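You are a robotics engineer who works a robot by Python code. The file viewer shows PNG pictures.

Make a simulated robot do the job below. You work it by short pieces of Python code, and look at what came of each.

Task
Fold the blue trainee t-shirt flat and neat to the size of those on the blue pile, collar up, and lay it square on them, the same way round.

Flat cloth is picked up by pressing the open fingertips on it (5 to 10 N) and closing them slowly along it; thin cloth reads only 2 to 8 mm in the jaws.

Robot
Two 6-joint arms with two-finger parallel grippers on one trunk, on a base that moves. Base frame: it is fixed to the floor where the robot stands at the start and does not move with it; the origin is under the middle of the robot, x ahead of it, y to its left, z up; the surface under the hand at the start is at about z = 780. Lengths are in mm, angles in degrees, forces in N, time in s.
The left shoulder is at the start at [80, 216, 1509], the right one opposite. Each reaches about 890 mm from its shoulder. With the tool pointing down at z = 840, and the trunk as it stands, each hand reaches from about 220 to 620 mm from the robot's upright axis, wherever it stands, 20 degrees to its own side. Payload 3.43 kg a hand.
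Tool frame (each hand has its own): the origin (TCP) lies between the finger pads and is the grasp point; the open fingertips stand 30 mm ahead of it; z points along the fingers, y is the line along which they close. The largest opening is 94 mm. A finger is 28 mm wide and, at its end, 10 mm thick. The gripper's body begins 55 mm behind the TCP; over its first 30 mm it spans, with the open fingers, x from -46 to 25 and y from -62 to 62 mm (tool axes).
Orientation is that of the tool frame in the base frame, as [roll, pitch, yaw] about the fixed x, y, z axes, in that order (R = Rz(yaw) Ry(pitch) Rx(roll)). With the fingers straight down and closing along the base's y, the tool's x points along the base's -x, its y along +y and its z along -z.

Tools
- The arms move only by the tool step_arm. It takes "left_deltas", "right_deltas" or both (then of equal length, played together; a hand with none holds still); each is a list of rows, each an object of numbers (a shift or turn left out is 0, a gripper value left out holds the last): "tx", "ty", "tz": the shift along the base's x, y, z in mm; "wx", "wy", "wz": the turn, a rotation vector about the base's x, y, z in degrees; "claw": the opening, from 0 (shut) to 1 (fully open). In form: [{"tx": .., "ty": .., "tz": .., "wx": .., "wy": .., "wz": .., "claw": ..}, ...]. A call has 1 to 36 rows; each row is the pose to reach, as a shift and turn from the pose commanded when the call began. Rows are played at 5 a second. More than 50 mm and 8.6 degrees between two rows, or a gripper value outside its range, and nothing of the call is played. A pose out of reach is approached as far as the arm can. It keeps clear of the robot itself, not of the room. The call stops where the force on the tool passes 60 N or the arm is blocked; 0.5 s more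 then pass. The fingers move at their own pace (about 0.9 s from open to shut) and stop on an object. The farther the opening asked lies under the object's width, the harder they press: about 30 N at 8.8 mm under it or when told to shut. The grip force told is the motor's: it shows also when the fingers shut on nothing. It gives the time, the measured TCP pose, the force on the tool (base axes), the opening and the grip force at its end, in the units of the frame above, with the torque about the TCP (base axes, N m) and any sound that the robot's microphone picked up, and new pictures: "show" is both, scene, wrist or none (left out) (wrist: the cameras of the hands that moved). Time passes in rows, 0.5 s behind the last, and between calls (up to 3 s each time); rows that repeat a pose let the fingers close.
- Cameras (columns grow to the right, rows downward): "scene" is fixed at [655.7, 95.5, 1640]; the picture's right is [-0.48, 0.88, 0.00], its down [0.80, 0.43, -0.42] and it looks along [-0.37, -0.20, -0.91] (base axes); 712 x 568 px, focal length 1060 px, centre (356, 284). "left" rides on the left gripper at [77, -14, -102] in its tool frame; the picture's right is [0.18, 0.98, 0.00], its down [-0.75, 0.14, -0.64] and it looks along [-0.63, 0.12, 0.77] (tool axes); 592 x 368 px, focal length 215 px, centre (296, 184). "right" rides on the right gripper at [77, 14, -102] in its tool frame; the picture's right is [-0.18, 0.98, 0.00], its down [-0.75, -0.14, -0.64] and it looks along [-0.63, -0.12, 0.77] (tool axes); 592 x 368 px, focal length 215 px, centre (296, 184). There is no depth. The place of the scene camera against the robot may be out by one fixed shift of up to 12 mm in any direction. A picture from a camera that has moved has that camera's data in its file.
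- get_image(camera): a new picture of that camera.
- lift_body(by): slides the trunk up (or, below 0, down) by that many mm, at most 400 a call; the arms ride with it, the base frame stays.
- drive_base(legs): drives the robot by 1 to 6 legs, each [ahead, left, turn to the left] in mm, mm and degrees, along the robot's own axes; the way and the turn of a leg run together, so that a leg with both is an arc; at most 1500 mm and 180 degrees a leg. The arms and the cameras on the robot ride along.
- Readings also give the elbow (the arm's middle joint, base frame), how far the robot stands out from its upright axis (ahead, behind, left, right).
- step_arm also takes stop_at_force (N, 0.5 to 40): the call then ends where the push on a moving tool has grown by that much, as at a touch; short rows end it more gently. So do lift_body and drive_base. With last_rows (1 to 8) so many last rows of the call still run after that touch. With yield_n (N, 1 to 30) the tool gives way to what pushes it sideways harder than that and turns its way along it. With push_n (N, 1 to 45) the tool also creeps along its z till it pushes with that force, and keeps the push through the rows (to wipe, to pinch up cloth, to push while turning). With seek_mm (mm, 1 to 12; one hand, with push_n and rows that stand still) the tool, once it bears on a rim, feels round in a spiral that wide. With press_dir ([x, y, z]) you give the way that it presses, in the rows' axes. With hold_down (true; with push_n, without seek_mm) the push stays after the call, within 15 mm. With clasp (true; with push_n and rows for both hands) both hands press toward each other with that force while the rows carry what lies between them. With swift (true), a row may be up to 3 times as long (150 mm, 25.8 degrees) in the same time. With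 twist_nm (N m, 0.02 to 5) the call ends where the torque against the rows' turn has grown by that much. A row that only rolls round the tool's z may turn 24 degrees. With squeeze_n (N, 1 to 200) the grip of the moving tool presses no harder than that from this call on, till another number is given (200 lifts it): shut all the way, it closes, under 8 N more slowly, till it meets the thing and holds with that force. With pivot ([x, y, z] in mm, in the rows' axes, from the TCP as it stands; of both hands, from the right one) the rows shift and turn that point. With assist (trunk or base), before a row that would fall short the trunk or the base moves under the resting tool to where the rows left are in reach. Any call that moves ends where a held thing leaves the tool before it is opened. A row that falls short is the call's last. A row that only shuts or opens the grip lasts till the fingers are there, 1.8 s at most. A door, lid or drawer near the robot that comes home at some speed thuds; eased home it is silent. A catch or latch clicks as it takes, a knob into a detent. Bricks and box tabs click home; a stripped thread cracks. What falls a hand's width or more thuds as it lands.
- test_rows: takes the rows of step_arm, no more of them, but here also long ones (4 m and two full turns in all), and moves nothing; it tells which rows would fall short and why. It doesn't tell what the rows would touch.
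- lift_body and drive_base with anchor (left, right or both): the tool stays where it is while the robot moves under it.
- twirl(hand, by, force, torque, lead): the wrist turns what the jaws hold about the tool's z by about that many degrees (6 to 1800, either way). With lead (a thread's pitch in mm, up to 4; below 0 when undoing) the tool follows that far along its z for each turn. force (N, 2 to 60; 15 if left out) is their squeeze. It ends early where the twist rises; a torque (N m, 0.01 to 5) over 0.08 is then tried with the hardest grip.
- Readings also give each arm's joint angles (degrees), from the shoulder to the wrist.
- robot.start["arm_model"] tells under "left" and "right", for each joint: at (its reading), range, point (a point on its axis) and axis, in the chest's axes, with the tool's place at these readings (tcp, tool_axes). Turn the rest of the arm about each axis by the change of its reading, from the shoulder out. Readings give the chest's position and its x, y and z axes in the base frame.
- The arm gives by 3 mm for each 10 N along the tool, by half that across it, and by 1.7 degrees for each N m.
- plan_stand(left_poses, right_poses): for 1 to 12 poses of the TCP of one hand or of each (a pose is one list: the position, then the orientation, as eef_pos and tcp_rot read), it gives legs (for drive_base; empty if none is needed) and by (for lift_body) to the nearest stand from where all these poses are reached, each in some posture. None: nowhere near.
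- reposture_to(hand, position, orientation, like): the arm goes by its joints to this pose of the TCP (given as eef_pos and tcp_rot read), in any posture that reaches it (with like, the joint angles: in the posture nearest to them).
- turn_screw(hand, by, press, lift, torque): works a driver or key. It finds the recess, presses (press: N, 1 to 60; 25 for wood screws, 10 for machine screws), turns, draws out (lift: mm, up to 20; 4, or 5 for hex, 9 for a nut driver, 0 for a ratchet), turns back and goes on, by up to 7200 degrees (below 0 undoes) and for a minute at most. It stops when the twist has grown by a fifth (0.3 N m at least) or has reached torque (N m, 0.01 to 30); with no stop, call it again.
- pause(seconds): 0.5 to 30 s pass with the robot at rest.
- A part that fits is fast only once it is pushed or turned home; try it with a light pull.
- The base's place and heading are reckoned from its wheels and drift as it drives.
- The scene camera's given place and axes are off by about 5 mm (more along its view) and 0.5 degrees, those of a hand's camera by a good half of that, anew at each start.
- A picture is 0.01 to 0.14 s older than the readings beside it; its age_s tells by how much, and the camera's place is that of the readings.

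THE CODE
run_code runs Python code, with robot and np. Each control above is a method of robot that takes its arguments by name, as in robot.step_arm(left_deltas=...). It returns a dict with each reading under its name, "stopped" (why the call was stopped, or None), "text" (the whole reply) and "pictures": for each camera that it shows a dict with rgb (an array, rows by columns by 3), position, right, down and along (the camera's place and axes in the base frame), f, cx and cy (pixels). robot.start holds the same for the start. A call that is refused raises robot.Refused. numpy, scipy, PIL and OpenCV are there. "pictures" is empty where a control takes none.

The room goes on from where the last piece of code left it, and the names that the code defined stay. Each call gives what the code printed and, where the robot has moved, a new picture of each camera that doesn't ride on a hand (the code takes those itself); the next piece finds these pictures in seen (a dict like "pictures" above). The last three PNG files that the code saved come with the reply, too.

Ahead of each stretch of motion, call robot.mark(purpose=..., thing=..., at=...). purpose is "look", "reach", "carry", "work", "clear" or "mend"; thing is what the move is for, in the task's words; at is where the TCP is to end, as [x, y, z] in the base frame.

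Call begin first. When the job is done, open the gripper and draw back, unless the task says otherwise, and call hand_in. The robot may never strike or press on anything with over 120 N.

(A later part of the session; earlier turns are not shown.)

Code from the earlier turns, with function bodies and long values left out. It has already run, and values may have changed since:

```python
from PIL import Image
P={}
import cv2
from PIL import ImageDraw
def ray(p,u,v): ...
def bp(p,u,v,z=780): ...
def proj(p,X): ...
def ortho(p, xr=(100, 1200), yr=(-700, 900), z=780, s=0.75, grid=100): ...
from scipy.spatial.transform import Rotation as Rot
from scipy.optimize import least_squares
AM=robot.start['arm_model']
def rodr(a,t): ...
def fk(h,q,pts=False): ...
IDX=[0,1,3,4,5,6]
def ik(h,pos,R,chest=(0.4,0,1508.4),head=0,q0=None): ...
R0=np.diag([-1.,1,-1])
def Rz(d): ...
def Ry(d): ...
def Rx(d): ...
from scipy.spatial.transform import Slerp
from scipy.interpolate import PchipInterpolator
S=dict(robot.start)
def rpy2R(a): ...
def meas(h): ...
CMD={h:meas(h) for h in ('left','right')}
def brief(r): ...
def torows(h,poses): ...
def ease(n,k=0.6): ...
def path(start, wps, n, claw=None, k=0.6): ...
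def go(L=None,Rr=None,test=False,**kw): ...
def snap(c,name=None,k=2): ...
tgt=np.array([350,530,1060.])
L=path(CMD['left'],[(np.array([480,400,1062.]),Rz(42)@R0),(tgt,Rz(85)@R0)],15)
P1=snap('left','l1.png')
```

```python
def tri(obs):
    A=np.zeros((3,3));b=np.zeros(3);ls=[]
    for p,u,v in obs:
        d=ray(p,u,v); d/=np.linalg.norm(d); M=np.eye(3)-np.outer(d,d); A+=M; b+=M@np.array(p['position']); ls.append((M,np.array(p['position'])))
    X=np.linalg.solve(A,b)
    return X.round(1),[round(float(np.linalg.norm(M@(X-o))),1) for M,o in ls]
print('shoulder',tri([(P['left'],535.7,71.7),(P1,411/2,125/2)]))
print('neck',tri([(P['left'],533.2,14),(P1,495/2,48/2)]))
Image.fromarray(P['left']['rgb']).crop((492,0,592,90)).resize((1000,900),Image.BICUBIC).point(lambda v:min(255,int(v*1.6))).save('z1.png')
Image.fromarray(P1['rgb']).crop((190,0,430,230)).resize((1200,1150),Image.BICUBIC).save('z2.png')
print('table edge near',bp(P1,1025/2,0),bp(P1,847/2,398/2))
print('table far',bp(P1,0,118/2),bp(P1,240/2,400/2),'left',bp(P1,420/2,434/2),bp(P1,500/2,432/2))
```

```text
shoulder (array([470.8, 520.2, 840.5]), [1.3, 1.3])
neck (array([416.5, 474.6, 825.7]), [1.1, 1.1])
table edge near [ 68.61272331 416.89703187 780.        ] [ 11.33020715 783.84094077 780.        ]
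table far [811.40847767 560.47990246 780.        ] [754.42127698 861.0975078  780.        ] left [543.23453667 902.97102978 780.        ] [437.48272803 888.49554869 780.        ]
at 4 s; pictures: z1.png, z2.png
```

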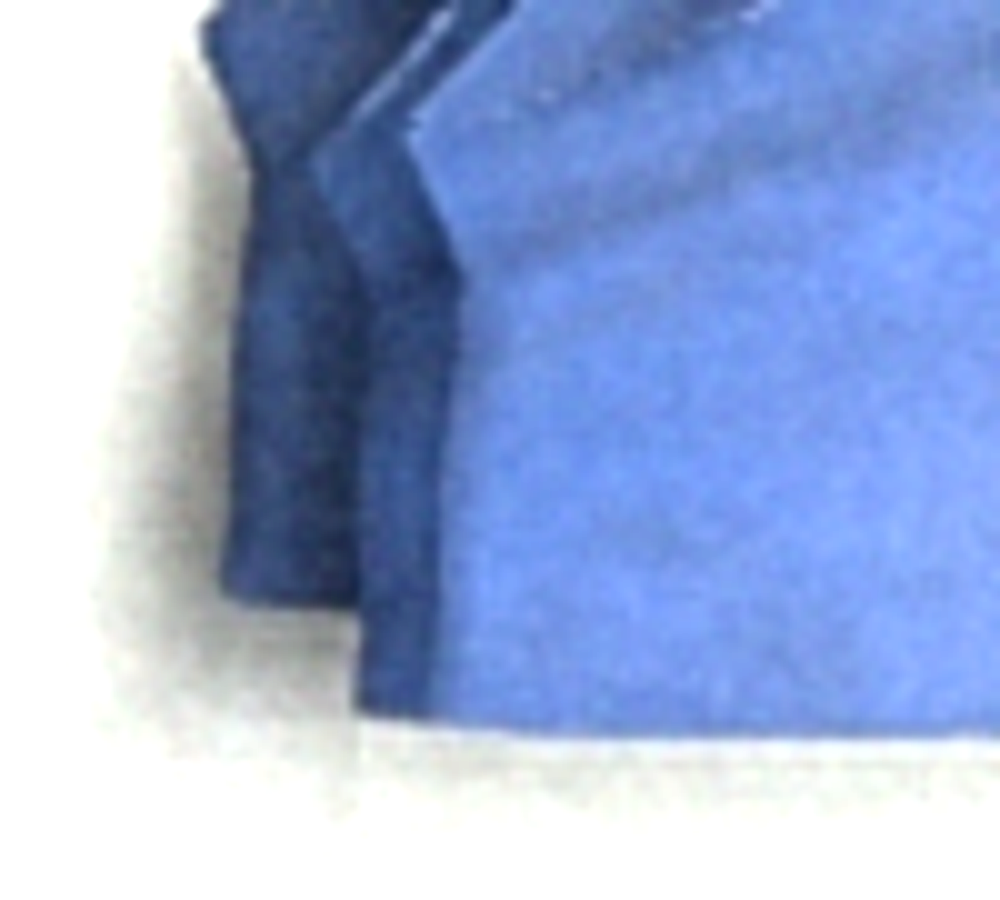

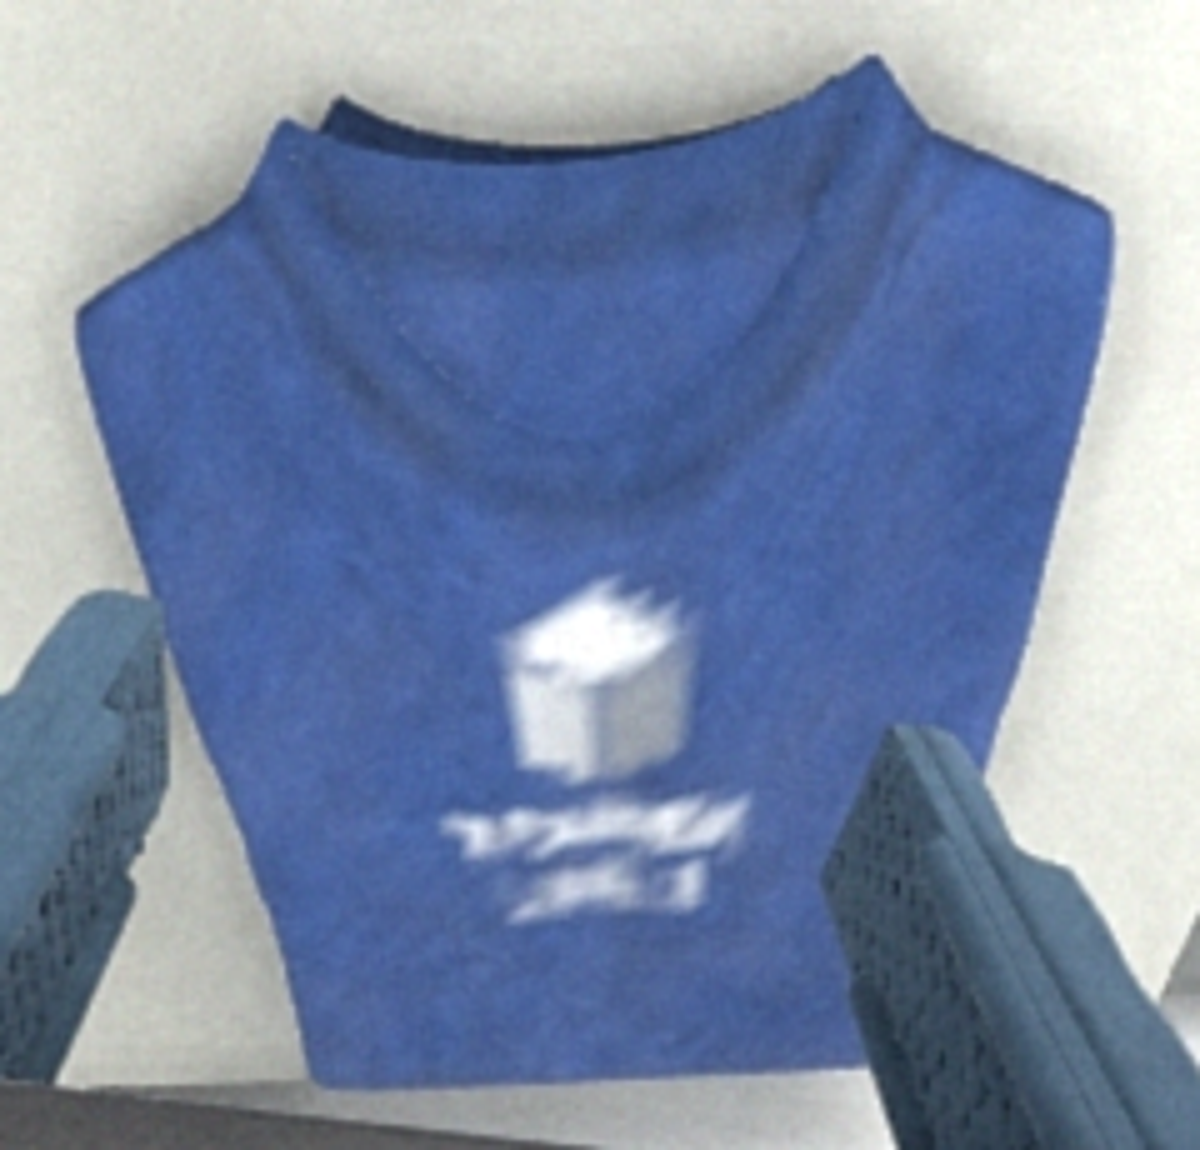

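```python
TH=8.7
EW=np.array([np.cos(np.radians(TH)),np.sin(np.radians(TH)),0]);EU=np.array([-EW[1],EW[0],0])
def T(w,u,z): return w*EW+u*EU+np.array([0,0,z])
def Ti(p): p=np.array(p,float); return np.array([p@EW,p@EU,p[2]]).round(1)
def orthoT(p,wr=(50,900),ur=(-600,300),z=780,s=1.2,grid=50,raw=False):
    W=int((ur[1]-ur[0])*s);H=int((wr[1]-wr[0])*s)
    uu=ur[1]-(np.arange(W)+.5)/s; ww=wr[1]-(np.arange(H)+.5)/s
    U,Wm=np.meshgrid(uu,ww)
    X=Wm[...,None]*EW+U[...,None]*EU+np.array([0,0,z])
    uv,a=proj(p,X); uv[a<=1]=-10
    im=cv2.remap(p['rgb'],uv[...,0].astype('f4'),uv[...,1].astype('f4'),cv2.INTER_CUBIC)
    if raw: return im
    im=Image.fromarray(im); d=ImageDraw.Draw(im,'RGBA')
    if grid:
        for x in range(int(np.ceil(wr[0]/grid)*grid),int(wr[1]),grid):
            r=(wr[1]-x)*s; d.line([(0,r),(W,r)],fill=(255,0,0,60)); d.text((2,r),str(x),fill=(255,90,0,255))
        for y in range(int(np.ceil(ur[0]/grid)*grid),int(ur[1]),grid):
            c=(ur[1]-y)*s; d.line([(c,0),(c,H)],fill=(255,0,0,60)); d.text((c+2,2),str(y),fill=(255,90,0,255))
    return im
PS=snap('scene')
orthoT(PS,wr=(50,650),ur=(-600,300),s=1.4).save('a.png')
a=orthoT(PS,wr=(-1000,500),ur=(-1100,1100),z=0,s=.5,raw=True); b=orthoT(P1,wr=(-1000,500),ur=(-1100,1100),z=0,s=.5,raw=True)
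orthoT(PS,wr=(-1100,300),ur=(-1100,400),z=0,s=.5,grid=100).save('b.png')
orthoT(P1,wr=(-1100,300),ur=(100,1100),z=0,s=.6,grid=100).save('c.png')
for n,(u,v) in dict(shfar=(411,125),neckfar=(495,48),necknear=(730,22),shnear=(825,87),botfar=(505,434),botmid=(724,428),sidenear=(775,308),sidefar=(445,250)).items(): print(n,Ti(bp(P1,u/2,v/2,833)))
for n,(u,v) in dict(hem_near=(24,122),armpit=(440,254),sl1=(435,204),sl2=(600,176),sh=(680,375),tabcorner=(35,23),tabedge=(712,230),neck=(704,531)).items(): print(n,Ti(bp(PS,u,v,782)))
for n,(u,v) in dict(neck=(713,146),sh=(624,291),sl=(524,406),edge=(0,304),edge2=(300,312),tabfar=(1112,425),tabfar2=(55,399)).items(): print(n,Ti(bp(P['left'],u/2,v/2,782)))
for n,(u,v) in dict(hemfar=(571,403),armpit=(958,309),sl1=(934,349),sl2=(1053,374),hem=(357,0),tab=(283,0)).items(): print(n,Ti(bp(P['right'],u/2,v/2,782)))
```

```text
shfar [548.3 444.6 833. ]
neckfar [483.2 406.1 833. ]
necknear [341.  401.3 833. ]
shnear [274.9 437.4 833. ]
botfar [541.7 757.4 833. ]
botmid [293.5 760.4 833. ]
sidenear [270.7 603.8 833. ]
sidefar [549.7 534.2 833. ]
hem_near [ 230.4 -500.4  782. ]
armpit [230.1 -79.8 782. ]
sl1 [ 182.3 -100.1  782. ]
sl2 [101.1  36.4 782. ]
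sh [271.  150.1 782. ]
tabcorner [ 120.  -545.2  782. ]
tabedge [122.2 147.  782. ]
neck [395.9 197.2 782. ]
neck [564.7 212.9 782. ]
sh [700.  151.4 782. ]
sl [867.1  39.  782. ]
edge [ 735.5 -491.3  782. ]
edge2 [ 735.6 -185.7  782. ]
tabfar [877.9 804.5 782. ]
tabfar2 [ 873.2 -539.4  782. ]
hemfar [ 735.7 -485.9  782. ]
armpit [741.1 -69.4 782. ]
sl1 [789.6 -84.6 782. ]
sl2 [874.3  48.5 782. ]
hem [ 344.1 -484.6  782. ]
tab [ 328.  -530.4  782. ]
at 4 s; pictures: a.png, b.png, c.png
```

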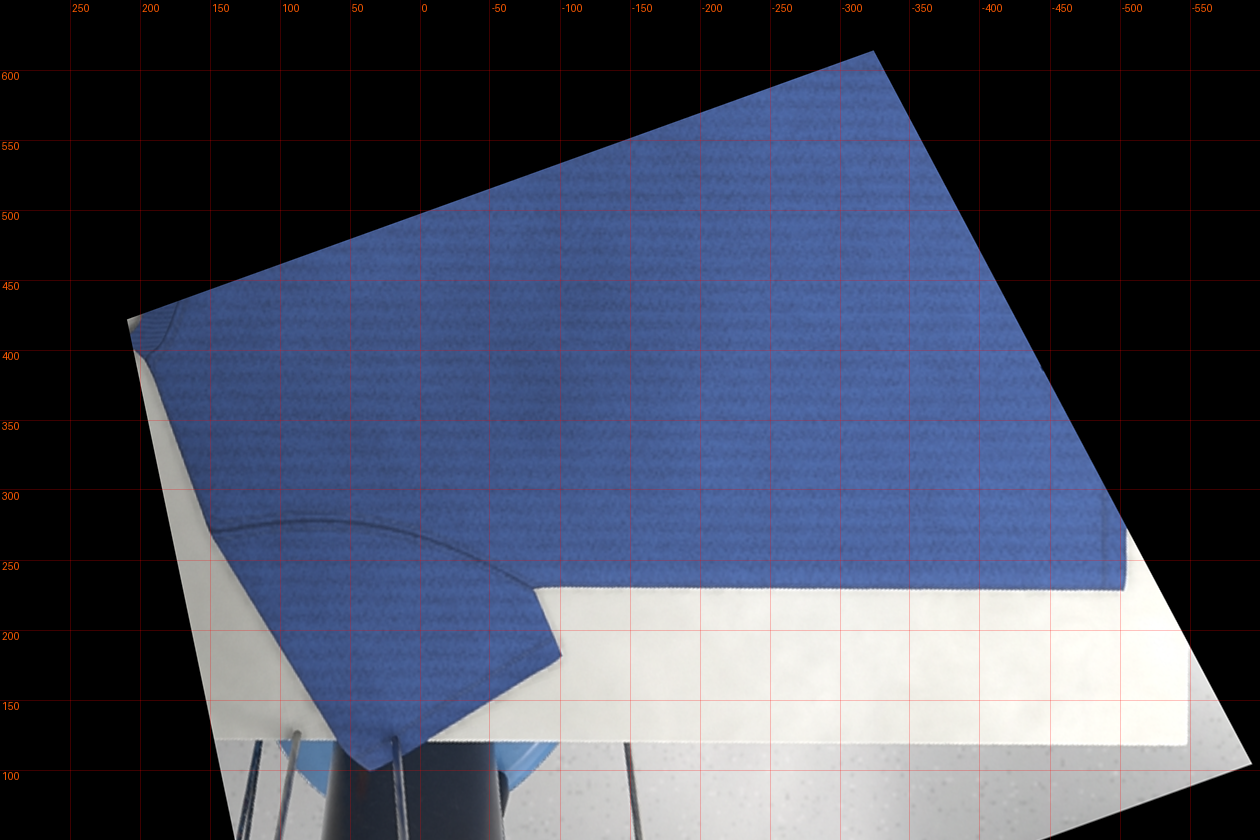

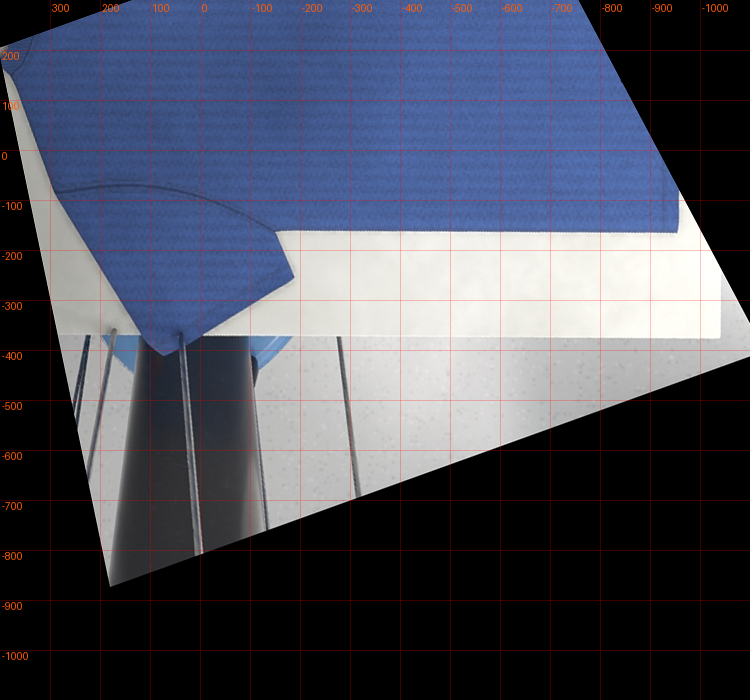

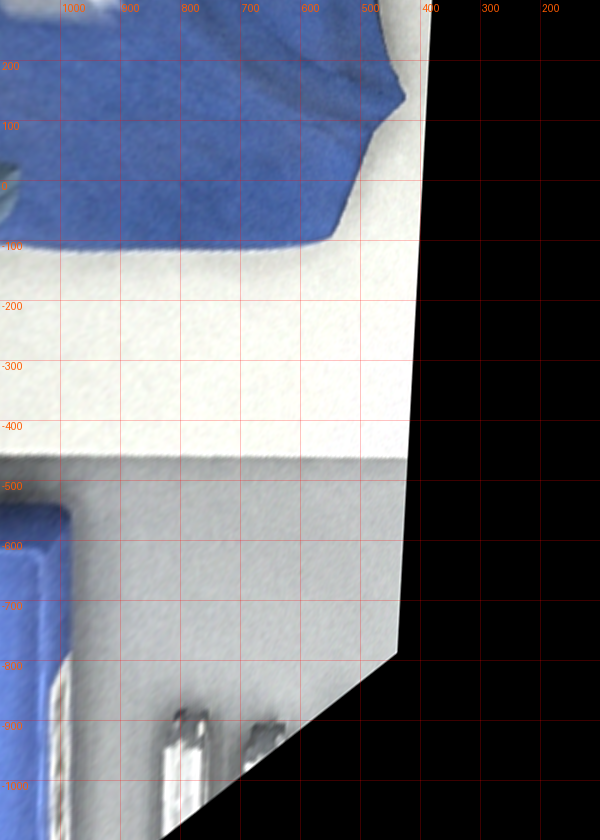

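```python
def base(): return np.array(S['robot x, y, heading'],float)
def leg_to(w,u,head):
    b=base(); d=T(w,u,0)[:2]-b[:2]; dt=head-b[2]
    a=np.radians(b[2]+dt/2); k=1/np.sinc(np.radians(dt)/2/np.pi)
    return [float(k*(d[0]*np.cos(a)+d[1]*np.sin(a))),float(k*(-d[0]*np.sin(a)+d[1]*np.cos(a))),float(dt)]
def resync():
    for h in ('left','right'): CMD[h]=meas(h)
lg=leg_to(-215,-215,TH); print(lg)
robot.mark(purpose='reach',thing='blue t-shirt, near sleeve and hem corner',at=T(155,27,812).tolist())
r=robot.drive_base(legs=[lg]); brief(r); resync(); print(r['text'][:600])
PS2=r['pictures']['scene']; print({k:v for k,v in PS2.items() if k!='rgb'})
print('base T',Ti([*base()[:2],0]))
P2=snap('left','l.png'); P2r=snap('right','r.png')
```

```text
[-196.19273343016752, -229.8417548679775, 8.5]
t 6.5 stopped: None | base [-177.4, -243.8, 8.1] chest [-178.5, -243.5, 1508.4]
  left [92.9, 331.7, 1060.0] [-179.9, 0.4, -86.8] F [0.9, 1.1, -1.9] w 93.9 gf 0.0 elb [-70.0, 76.0, 1162.0] q [49.3, 11.9, 0.0, 103.5, -0.2, -115.1, 35.7]
  right [380.7, -455.8, 1050.7] [180.0, 0.1, -171.8] F [1.0, -0.2, 0.0] w 93.9 gf 0.0 elb [72.0, -448.0, 1172.0] q [9.5, 16.8, 0.0, 94.9, 0.0, -111.7, -9.5]
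time_s: 6.5
left_eef_pos: [92.9, 331.7, 1060.0]
left_tcp_rot: [-179.9, 0.4, -86.8]
left_contact_force: [0.9, 1.1, -1.9]
left_wrist_torque: [-0.17, 0.14, 0.21]
left_gripper_width: 93.9
left_finger_force: 0.0
left_joint angles: [49.3, 11.9, 0.0, 103.5, -0.2, -115.1, 35.7]
left_elbow: [-70.0, 76.0, 1162.0]
right_eef_pos: [380.7, -455.8, 1050.7]
right_tcp_rot: [180.0, 0.1, -171.8]
right_contact_force: [1.0, -0.2, 0.0]
right_wrist_torque: [0.01, -0.15, 0.04]
right_gripper_width: 93.9
right_finger_force: 0.0
right_joint angles: [9.5, 16.8, 0.0, 94.9, 0.0, -111.7, -9.5]
right_elbow: [72.0, -448.0, 11
{'position': array([ 655.7,   95.5, 1640. ]), 'right': array([-0.4775,  0.8786,  0.    ]), 'down': array([ 0.7956,  0.4323, -0.4245]), 'along': array([-0.373 , -0.2027, -0.9054]), 'f': 1059.9, 'cx': 356.0, 'cy': 284.0, 'age_s': 0.033}
base T [-212.2 -214.2    0. ]
at 7 s; pictures: scene, l.png, r.png
```

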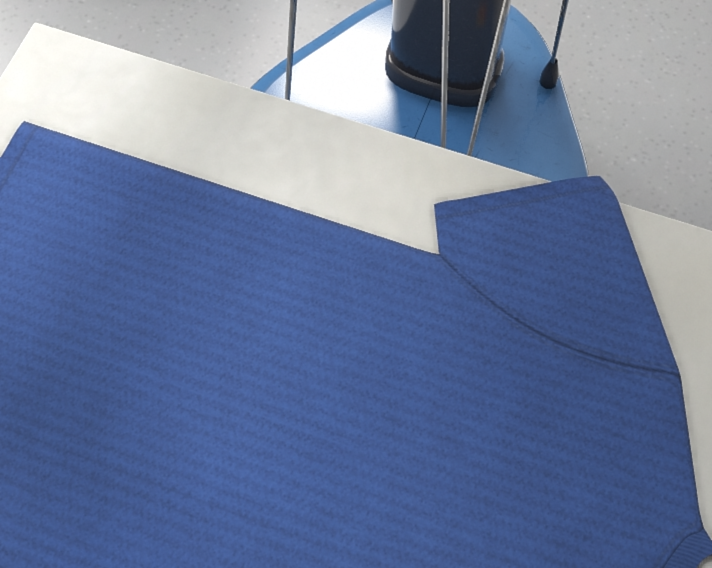

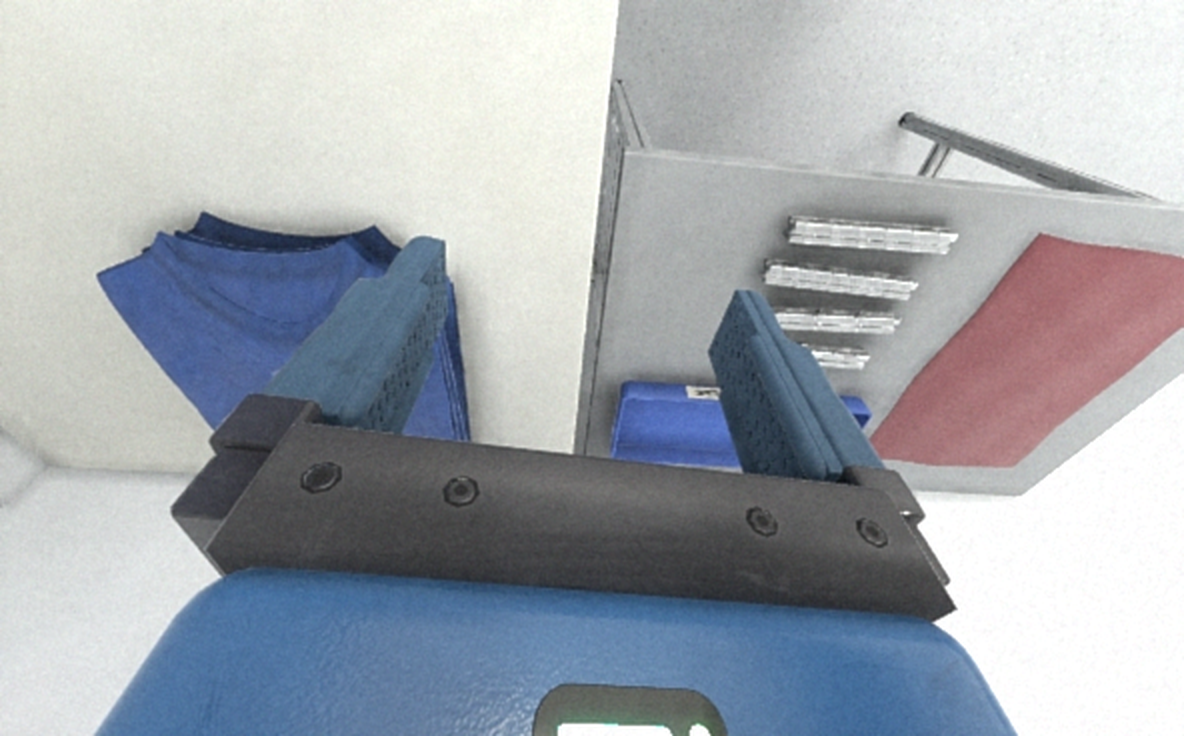

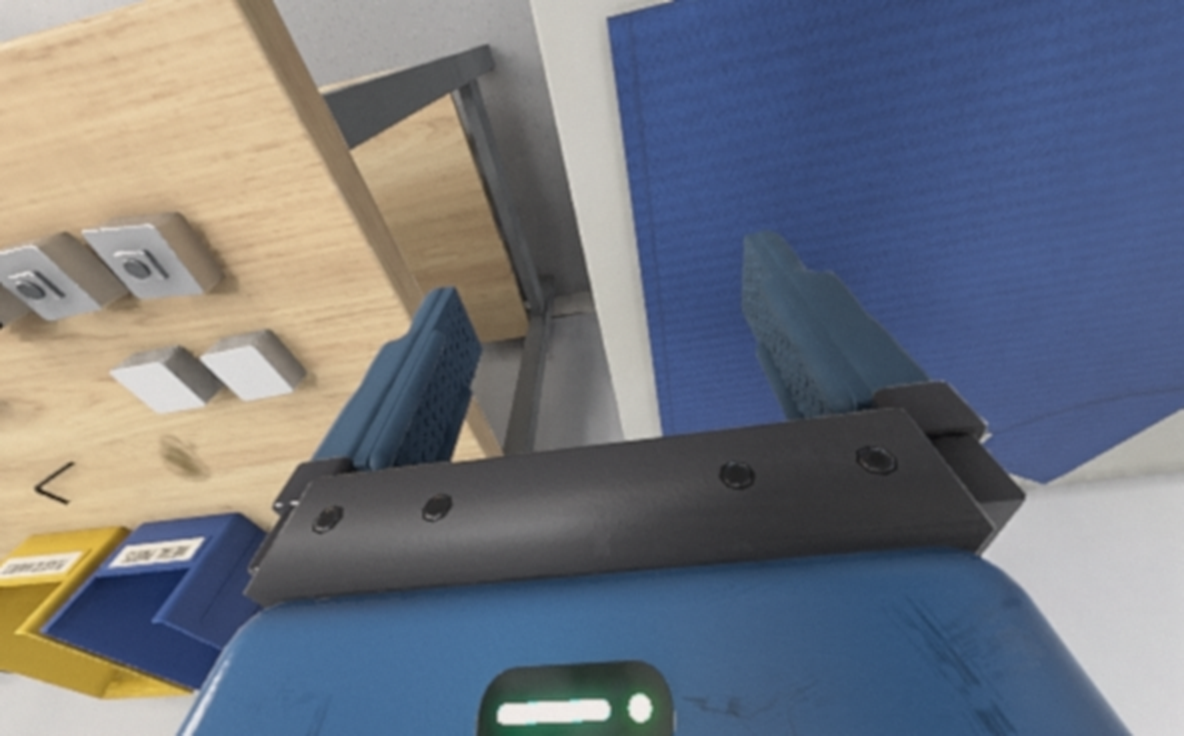

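```python
def triT(obs):
    X,e=tri([(p,u/2,v/2) for p,u,v in obs]); return Ti(X),e
print('bin corner right',triT([(P['right'],105,489),(P2r,237,513)]))
print('knot',triT([(P['right'],15,430),(P2r,180,455)]))
for z in (850,880,900):
    print(z,'wood edge',Ti(bp(P2r,237/2,0,z)),Ti(bp(P2r,490/2,456/2,z)),'| first',Ti(bp(P['right'],0,50/2,z)),Ti(bp(P['right'],335/2,412/2,z)),'front',Ti(bp(P2r,0,42/2,z)),Ti(bp(P2r,150/2,0,z)))
print('left bench: metal1',triT([(P1,1157,120),(P2,765,272)]),triT([(P1,1110,180),(P2,768,320)]),'bin',triT([(P1,943,255),(P2,622,382)]))
for z in (730,750,770):
    print(z,'gray bench',[Ti(bp(P2,u/2,v/2,z)) for u,v in [(625,148),(1184,205),(1022,494),(585,455)]])
print('legs',Ti(bp(P2,905/2,120/2,0)),Ti(bp(P2,618/2,82/2,0)))
print('table edge L',Ti(bp(P2,618/2,0)),Ti(bp(P2,573/2,454/2)),'far-left corner',Ti(bp(P2,45/2,467/2)))
print('hem corner R',Ti(bp(P2r,608/2,17/2,782)),'table right',Ti(bp(P2r,529/2,0)),Ti(bp(P2r,624/2,438/2)))
print('pile',triT([(P1,411,125),(P2,97,273)]),triT([(P1,495,48),(P2,160,232)]))
print('base outline', [Ti(bp(PS2,u,v,200)) for u,v in [(250,88),(300,50),(380,5),(540,35),(587,175)]],'col',Ti(bp(PS2,440,100,220)))
orthoT(P2,wr=(-700,700),ur=(200,900),z=750,s=.8,grid=100).save('a.png')
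```

```text
bin corner right (array([  617.1, -1022.3,   858.4]), [0.1, 0.1])
knot (array([  517.4, -1022.6,   848.1]), [2.0, 2.0])
850 wood edge [ 189.8 -679.4  850. ] [ 582.1 -679.3  850. ] | first [ 304.8 -663.6  850. ] [ 607.1 -687.9  850. ] front [ 179.5 -822.9  850. ] [ 180.7 -725.1  850. ]
880 wood edge [ 193.8 -661.   880. ] [ 547.2 -660.9  880. ] | first [ 314.2 -631.6  880. ] [ 586.4 -653.4  880. ] front [ 184.5 -790.2  880. ] [ 185.6 -702.1  880. ]
900 wood edge [ 196.4 -648.7  900. ] [ 523.9 -648.7  900. ] | first [ 320.4 -610.2  900. ] [ 572.7 -630.5  900. ] front [ 187.9 -768.5  900. ] [ 188.9 -686.8  900. ]
left bench: metal1 (array([-87.4, 480.1, 699. ]), [21.2, 21.2]) (array([-127.8,  555.5,  666.2]), [10.1, 10.1]) bin (array([ 79.2, 599.4, 754.3]), [0.9, 0.9])
730 gray bench [array([111.2, 332.1, 730. ]), array([-449.6,  334.4,  730. ]), array([-657. ,  819.8,  730. ]), array([113.2, 780.9, 730. ])]
750 gray bench [array([113. , 327.5, 750. ]), array([-421.8,  329.8,  750. ]), array([-619.6,  792.6,  750. ]), array([114.9, 755.5, 750. ])]
770 gray bench [array([114.8, 323. , 770. ]), array([-394.1,  325.1,  770. ]), array([-582.2,  765.5,  770. ]), array([116.6, 730.2, 770. ])]
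legs [-608.6  378.9    0. ] [ 81.  363.9   0. ]
table edge L [132.9 230.6 780. ] [134.4 716.8 780. ] far-left corner [897.8 815.9 780. ]
hem corner R [ 236.7 -484.1  782. ] table right [ 218.  -533.6  780. ] [ 662.5 -536.9  780. ]
pile (array([547.6, 443. , 836.3]), [1.2, 1.2]) (array([484.9, 405.6, 826.6]), [0.9, 0.9])
base outline [array([-248.1, -518.2,  200. ]), array([-347.8, -468.6,  200. ]), array([-482.8, -373.9,  200. ]), array([-514.1,  -99.1,  200. ]), array([-274.6,   44.5,  200. ])] col [-317.6 -214.2  220. ]
at 7 s; pictures: a.png
```

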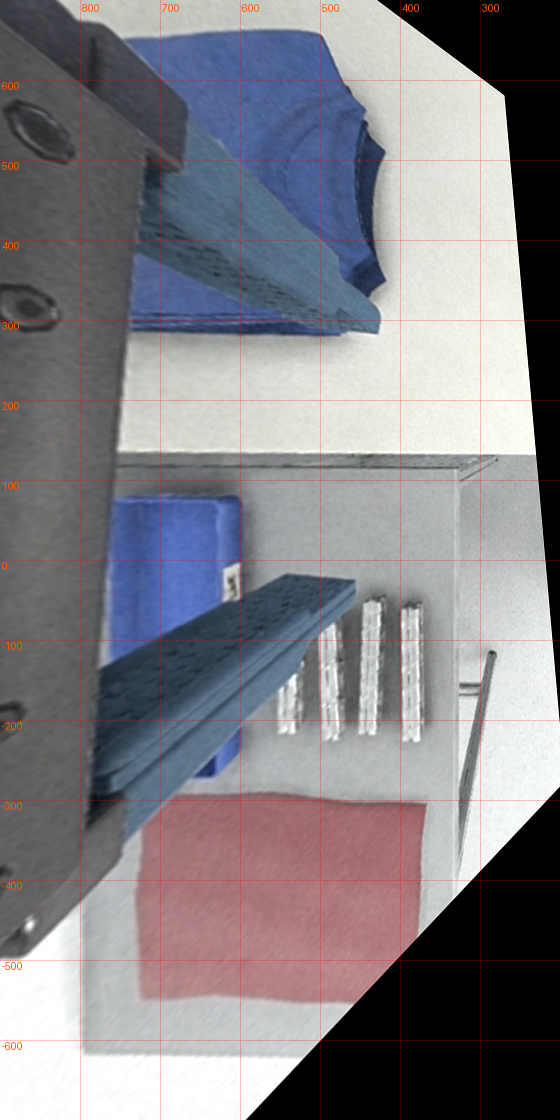

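```python
def plane_in_robot(p,a,b,bs):
    n=np.cross(ray(p,*a),ray(p,*b)); n/=np.linalg.norm(n)
    Rb=Rz(bs[2]); o=Rb.T@(np.array(p['position'])-np.array([bs[0],bs[1],0])); return Rb.T@n,o
b0=[-2.4,-0.9,0.2]; b1=base()
W0=dict(A=((441,0),(409,136)),B=((614,0),(576,190)),C=((712,88),(648,215)),D=((541,0),(513,120)),E=((712,142),(678,219)))
W1={1:((293,0),(288,98)),2:((446,0),(445,145)),3:((505,0),(472,153)),4:((565,0),(551,62))}
for k0,k1 in [('A',1),('B',2),('C',3),('E',4)]:
    n0,o0=plane_in_robot(PS,*W0[k0],b0); n1,o1=plane_in_robot(PS2,*W1[k1],b1)
    out=[]
    for z in (250,780,1200):
        A=np.array([n0[:2],n1[:2]]); b=np.array([n0@o0-n0[2]*z,n1@o1-n1[2]*z]); out.append(np.linalg.solve(A,b).round())
    print(k0,k1,out)
def pose6(p,R): return [float(x) for x in p]+[float(x) for x in Rot.from_matrix(R).as_euler('xyz',degrees=True)]
def RT(yaw,tw=0,tu=0):
    # tool down, yaw from table axes; tw: fingers lean to +w, tu: fingers lean to +u
    return rodr(EU,np.radians(-tw))@rodr(EW,np.radians(tu))@Rz(TH+yaw)@R0
def stand(Lp,Rp):
    a={}
    if Lp: a['left_poses']=[pose6(*x) for x in Lp]
    if Rp: a['right_poses']=[pose6(*x) for x in Rp]
    r=robot.plan_stand(**a)
    if r['legs'] is None: return None
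    b=base().copy()
    for l in r['legs']:
        a_=np.radians(b[2]+l[2]/2); b[0]+=l[0]*np.cos(a_)-l[1]*np.sin(a_); b[1]+=l[0]*np.sin(a_)+l[1]*np.cos(a_); b[2]+=l[2]
    return Ti([b[0],b[1],0])[:2],round(b[2]-TH,1),r['by']
for w in (600,660,700,740,780,830):
    print(w,stand([(T(w,30,812),RT(90))],[(T(w,-470,812),RT(90))]))
print('pile',stand([(T(300,740,1200),RT(90,0,50)),(T(300,450,870),RT(90,0,0))],[(T(520,740,1200),RT(90,0,50)),(T(520,450,870),RT(90))]))
print('pile end',stand([(T(300,740,870),RT(90,0,20))],[(T(520,740,870),RT(90,0,20))]))
```

```text
A 1 [array([ 120., -178.]), array([  63., -149.]), array([  18., -126.])]
B 2 [array([177.,  97.]), array([108.,  35.]), array([ 54., -15.])]
C 3 [array([202., 108.]), array([125., 107.]), array([ 64., 106.])]
E 4 [array([-97., 159.]), array([-281.,  126.]), array([-428.,  100.])]
600 (array([ 14.3, -66.5]), np.float64(-0.6), -300.0)
660 (array([  13.5, -141.5]), np.float64(-0.6), -300.0)
700 None
740 None
780 None
830 None
pile None
pile end None
at 7 s; pictures: scene
```

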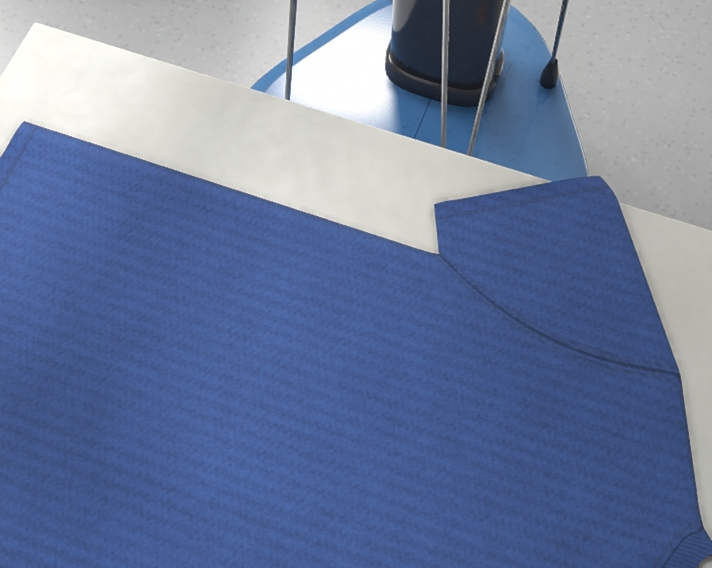

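```python
def ikT(h,w,u,z,R,bw,bu,hd,dz=0):
    c=T(bw,bu,1508.4+dz); best=None
    for q0 in (None,[0,45,0,60,0,-60,0],[0,45,0,60,0,-60,90],[0,45,0,60,0,-60,-90],[0,60,0,50,30,-40,0],[0,60,0,50,-30,-40,0]):
        q,e=ik(h,T(w,u,z),R,chest=c,head=TH+hd,q0=q0)
        if best is None or e<best[1]: best=(q,e)
        if e<.5: break
    return best[0].round().astype(int).tolist(),round(float(best[1]))
for hd in (55,70,85):
  for dz in (0,-100):
    print('heading',hd,'dz',dz)
    for (u,z,t) in [(740,1190,55),(680,1110,45),(600,1030,30),(520,950,20),(450,865,0)]:
        print('  ',u,z,t,ikT('left',300,u,z,RT(90,0,t),-50,0,hd,dz),ikT('right',520,u,z,RT(90,0,t),-50,0,hd,dz))
```

```text
heading 55 dz 0
   740 1190 55 ([-16, 48, 0, 50, -45, -65, 58], 0) ([-7, 68, 0, 12, 39, -29, -50], 57)
   680 1110 45 ([-19, 43, 0, 52, -38, -69, 60], 0) ([-5, 63, 0, 12, 32, -34, -48], 43)
   600 1030 30 ([-22, 38, 0, 51, -26, -74, 61], 0) ([-3, 59, 0, 12, 21, -42, -42], 32)
   520 950 20 ([-27, 36, 0, 44, -19, -71, 66], 0) ([-1, 53, 0, 12, 14, -45, -42], 27)
   450 865 0 ([-27, 45, 0, 12, 0, -55, 62], 14) ([-1, 47, 0, 12, 0, -50, -34], 57)
heading 55 dz -100
   740 1190 55 ([-16, 52, 0, 61, -41, -76, 48], 0) ([-7, 75, 0, 12, 34, -37, -44], 37)
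   680 1110 45 ([-19, 45, 0, 66, -35, -82, 50], 0) ([-5, 71, 0, 12, 29, -44, -43], 17)
   600 1030 30 ([-22, 39, 0, 68, -25, -90, 54], 0) ([-3, 67, 0, 12, 19, -55, -40], 1)
   520 950 20 ([-27, 33, 0, 67, -17, -90, 60], 0) ([-1, 50, 0, 35, 12, -69, -37], 0)
   450 865 0 ([-27, 34, 0, 52, 0, -86, 62], 0) ([-1, 55, 0, 12, 0, -65, -34], 14)
heading 70 dz 0
   740 1190 55 ([-31, 67, 0, 12, -53, -49, 74], 16) ([11, 67, 0, 12, 43, -36, -56], 9)
   680 1110 45 ([-33, 63, 0, 12, -44, -52, 74], 13) ([13, 58, 0, 21, 33, -44, -49], 0)
   600 1030 30 ([-36, 58, 0, 12, -30, -55, 70], 12) ([14, 48, 0, 33, 20, -57, -42], 0)
   520 950 20 ([-40, 52, 0, 12, -21, -53, 70], 19) ([17, 41, 0, 34, 14, -60, -43], 0)
   450 865 0 ([-40, 47, 0, 12, 0, -51, 60], 51) ([17, 45, 0, 12, 0, -54, -37], 23)
heading 70 dz -100
   740 1190 55 ([-31, 72, 0, 20, -47, -61, 63], 0) ([11, 66, 0, 34, 32, -53, -39], 0)
   680 1110 45 ([-34, 60, 0, 36, -37, -70, 59], 0) ([13, 54, 0, 48, 25, -64, -36], 0)
   600 1030 30 ([-36, 53, 0, 42, -25, -78, 58], 0) ([14, 45, 0, 56, 17, -77, -35], 0)
   520 950 20 ([-40, 47, 0, 42, -18, -79, 62], 0) ([17, 36, 0, 61, 12, -82, -37], 0)
   450 865 0 ([-40, 55, 0, 12, 0, -66, 60], 7) ([17, 38, 0, 45, 0, -83, -37], 0)
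heading 85 dz 0
   740 1190 55 ([-43, 68, 0, 12, -50, -41, 71], 62) ([29, 49, 0, 48, 35, -54, -44], 0)
   680 1110 45 ([-46, 63, 0, 12, -42, -44, 70], 56) ([31, 42, 0, 53, 29, -60, -43], 0)
   600 1030 30 ([-48, 59, 0, 12, -28, -48, 66], 52) ([34, 35, 0, 56, 20, -69, -42], 0)
   520 950 20 ([-52, 54, 0, 12, -19, -47, 66], 56) ([37, 29, 0, 55, 14, -70, -45], 0)
   450 865 0 ([-53, 48, 0, 12, 0, -47, 58], 86) ([37, 40, 0, 21, 0, -61, -42], 0)
heading 85 dz -100
   740 1190 55 ([-44, 75, 0, 12, -47, -49, 64], 44) ([29, 53, 0, 60, 30, -66, -35], 0)
   680 1110 45 ([-46, 71, 0, 12, -39, -53, 65], 32) ([31, 44, 0, 67, 26, -74, -35], 0)
   600 1030 30 ([-49, 67, 0, 12, -27, -59, 63], 24) ([34, 37, 0, 72, 18, -85, -36], 0)
   520 950 20 ([-53, 62, 0, 12, -18, -61, 64], 21) ([37, 28, 0, 75, 13, -88, -41], 0)
   450 865 0 ([-53, 56, 0, 12, 0, -60, 58], 43) ([37, 28, 0, 62, 0, -90, -42], 0)
at 7 s; pictures: none, as the robot has not moved
```

```python
bT=Ti([*base()[:2],0]); hd=base()[2]-TH
for dz in (-100,-130):
    print(dz,[ikT('left',w,32,z,RT(90,t),bT[0],bT[1],hd,dz)[1] for w,z,t in [(165,880,0),(165,810,0),(-10,820,0),(60,900,0),(180,950,0),(300,900,-8),(380,825,-12)]],
     [ikT('right',w,-468,z,RT(90,t),bT[0],bT[1],hd,dz)[1] for w,z,t in [(265,880,0),(265,810,0),(90,820,0),(180,880,0),(280,825,-12)]])
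def lift(by,**kw):
    r=robot.lift_body(by=by,**kw); brief(r); resync(); return r
robot.mark(purpose='reach',thing='blue t-shirt, near sleeve and hem corner',at=T(165,32,812).tolist())
lift(-110)
L=path(CMD['left'],[(T(165,32,870),RT(90))],13,claw=0.45)
Rr=path(CMD['right'],[(T(265,-468,870),RT(90))],13,claw=0.45)
Rr=path(CMD['right'],[(T(265,-468,870),RT(90))],14,claw=0.45);L=path(CMD['left'],[(T(165,32,870),RT(90))],14,claw=0.45)
t=go(L,Rr,test=True)
if 'every row' in t['text']:
    r=go(L,Rr)
    pl=snap('left','l.png'); pr=snap('right','r.png')
```

```text
-100 [0, 0, 0, 0, 5, 0, 0] [0, 0, 0, 0, 0]
-130 [0, 0, 0, 0, 22, 1, 0] [0, 0, 0, 0, 0]
t 8.4 stopped: None | base [-177.2, -243.7, 8.1] chest [-177.7, -242.3, 1398.6]
  left [93.6, 332.7, 950.2] [-179.9, 0.4, -86.8] F [0.7, 0.0, -1.6] w 93.9 gf 0.2 elb [-69.0, 76.0, 1052.0] q [49.3, 12.0, 0.0, 103.6, -0.2, -115.2, 35.7]
  right [381.5, -455.0, 941.4] [180.0, 0.1, -171.8] F [0.3, -0.5, -0.2] w 93.9 gf 0.0 elb [73.0, -448.0, 1063.0] q [9.5, 16.9, 0.0, 95.0, 0.0, -111.8, -9.5]
every row is in reach
t 11.7 stopped: None | base [-177.2, -243.7, 8.1] chest [-177.5, -242.2, 1398.6]
  left [158.2, 56.3, 868.8] [179.9, 0.2, -81.3] F [-1.4, 1.1, -1.0] w 42.0 gf 0.1 elb [-149.0, -23.0, 1035.0] q [6.1, -9.1, 0.0, 112.8, -0.2, -103.7, 84.4]
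  right [332.6, -421.8, 869.3] [180.0, -0.3, -81.3] F [0.0, -1.4, -0.5] w 42.9 gf 0.0 elb [15.0, -439.0, 1044.0] q [4.8, 7.3, 0.0, 94.9, -0.3, -102.1, -95.4]
  extra {"left joints allow a turn about the tool's z of": [250.0, -80.0], "right joints allow a turn about the tool's z of": [260.0, -70.0]}
at 12 s; pictures: scene, l.png, r.png
```

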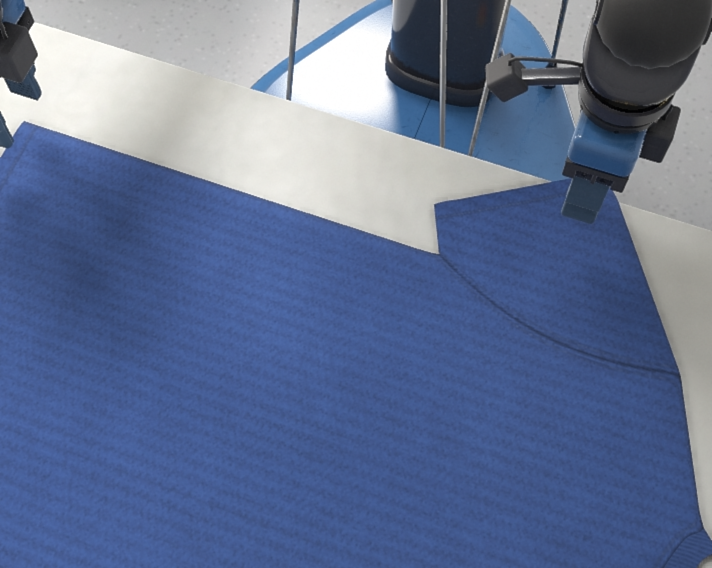

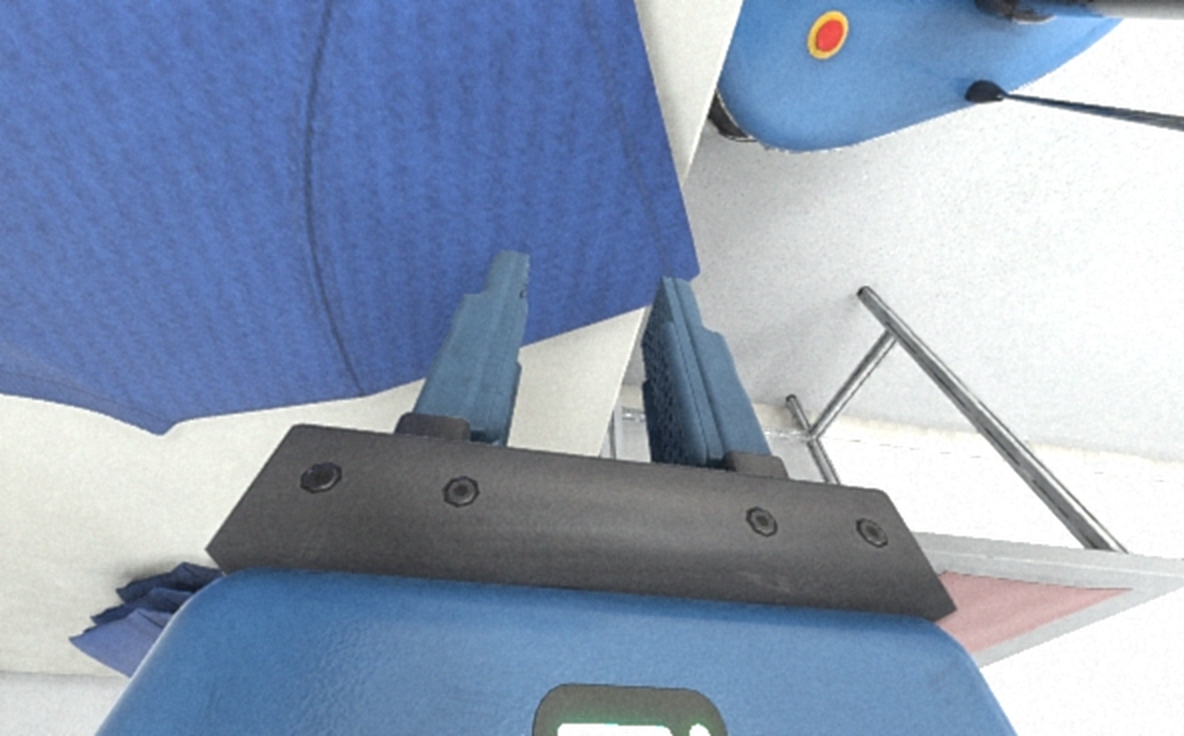

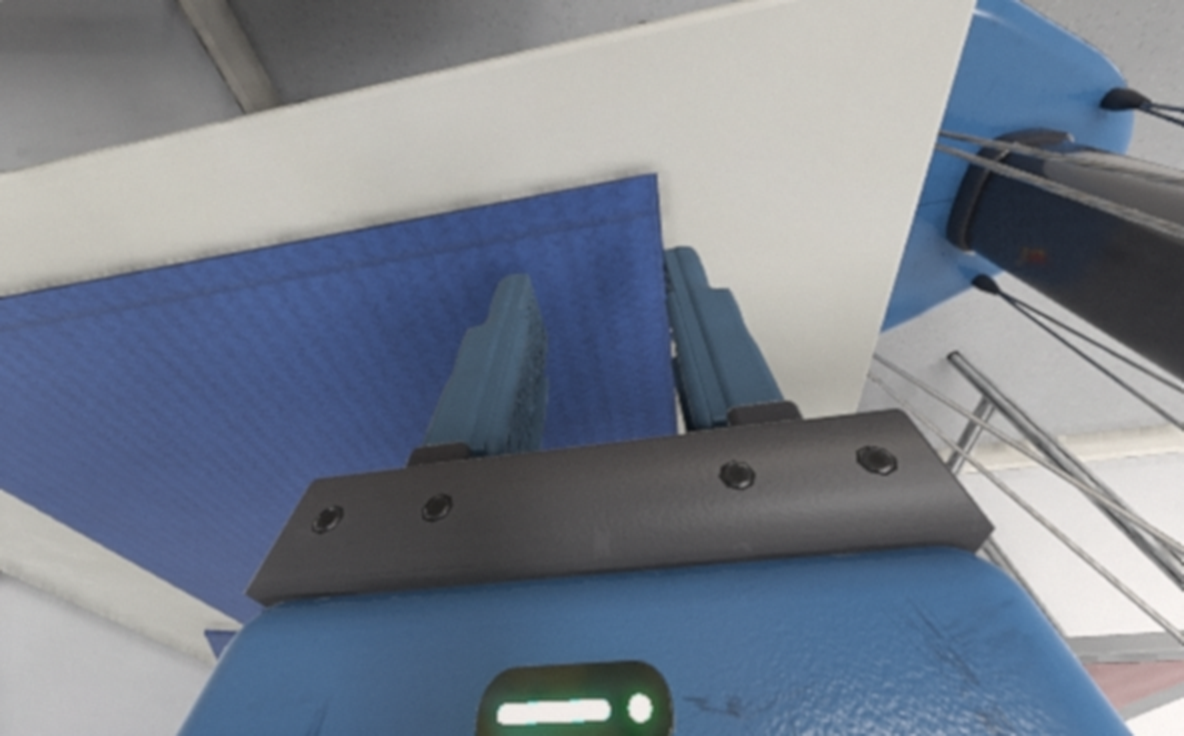

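```python
def tips(h,p):
    pos,R=meas(h); g=S[h+'_gripper_width']/2
    pts=[pos+R@np.array([x,y,30]) for x in (12,-12) for y in (-g-10,-g,g,g+10)]
    return pts
def overlay(h,p,name,k=4,box=(200,70,420,230)):
    im=Image.fromarray(p['rgb']).crop(box).resize(((box[2]-box[0])*k,(box[3]-box[1])*k),Image.BICUBIC); d=ImageDraw.Draw(im)
    for X in tips(h,p):
        uv,_=proj(p,X); x,y=(uv[0]-box[0])*k,(uv[1]-box[1])*k; d.ellipse([x-3,y-3,x+3,y+3],fill='red')
    return im
a=overlay('left',pl,None);b=overlay('right',pr,None)
im=Image.new('RGB',(1760,640));im.paste(a,(0,0));im.paste(b,(880,0));im.save('a.png')
print('L tip',Ti(bp(pl,699/2,273/2,780)),'table edge',Ti(bp(pl,743/2,0)),Ti(bp(pl,600/2,455/2)),'shoulder',Ti(bp(pl,362/2,396/2,782)),'neck',Ti(bp(pl,163/2,435/2,782)))
print('R corner',Ti(bp(pr,656/2,174/2,782)),'side',Ti(bp(pr,676/2,430/2,782)),'hem',Ti(bp(pr,0,297/2,782)),'table',Ti(bp(pr,975/2,0)),Ti(bp(pr,863/2,408/2)),Ti(bp(pr,0,174/2)),Ti(bp(pr,740/2,2/2)))
a=orthoT(pl,wr=(80,330),ur=(-60,220),z=782,s=3,grid=20);b=orthoT(pr,wr=(110,360),ur=(-560,-280),z=782,s=3,grid=20)
im=Image.new('RGB',(1680,750));im.paste(a,(0,0));im.paste(b,(840,0));im.save('b.png')
ps=snap('scene')
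for X in tips('left',ps): print(proj(ps,X)[0].round(1),end=' ')
print()
for X in tips('right',ps): print(proj(ps,X)[0].round(1),end=' ')
print('base front corner',[Ti(bp(pl,760/2,140/2,z)) for z in (150,250)],[Ti(bp(pl,722/2,100/2,z)) for z in (150,250)],'leg',Ti(bp(pl,863/2,290/2,0)))
```

```text
L tip [110.3  41.8 780. ] table edge [130.3 -57.6 780. ] [130.7 188.4 780. ] shoulder [284.2 156.6 782. ] neck [418.9 217.7 782. ]
R corner [ 233.8 -488.9  782. ] side [ 235.6 -328.8  782. ] hem [ 564.8 -491.9  782. ] table [ 122.1 -524.   780. ] [ 118.7 -325.1  780. ] [ 505.8 -539.9  780. ] [ 200.4 -538.3  780. ]
[567.7 225.8] [570.7 216.1] [583.1 176.5] [586.  167.3] [595.  234.1] [597.9 224.4] [609.8 184.5] [612.6 175.2] 
[ -7.6 151.1] [ -2.3 142.1] [ 20.1 104.3] [25.3 95.7] [ 16.6 159.1] [ 21.9 150. ] [ 44.  111.9] [ 49.  103.3] base front corner [array([-138.3,   74.6,  150. ]), array([-99.5,  59.8, 250. ])] [array([-51.6,  30.5, 150. ]), array([-23.3,  21. , 250. ])] leg [-606.6  374.8    0. ]
at 12 s; pictures: a.png, b.png
```

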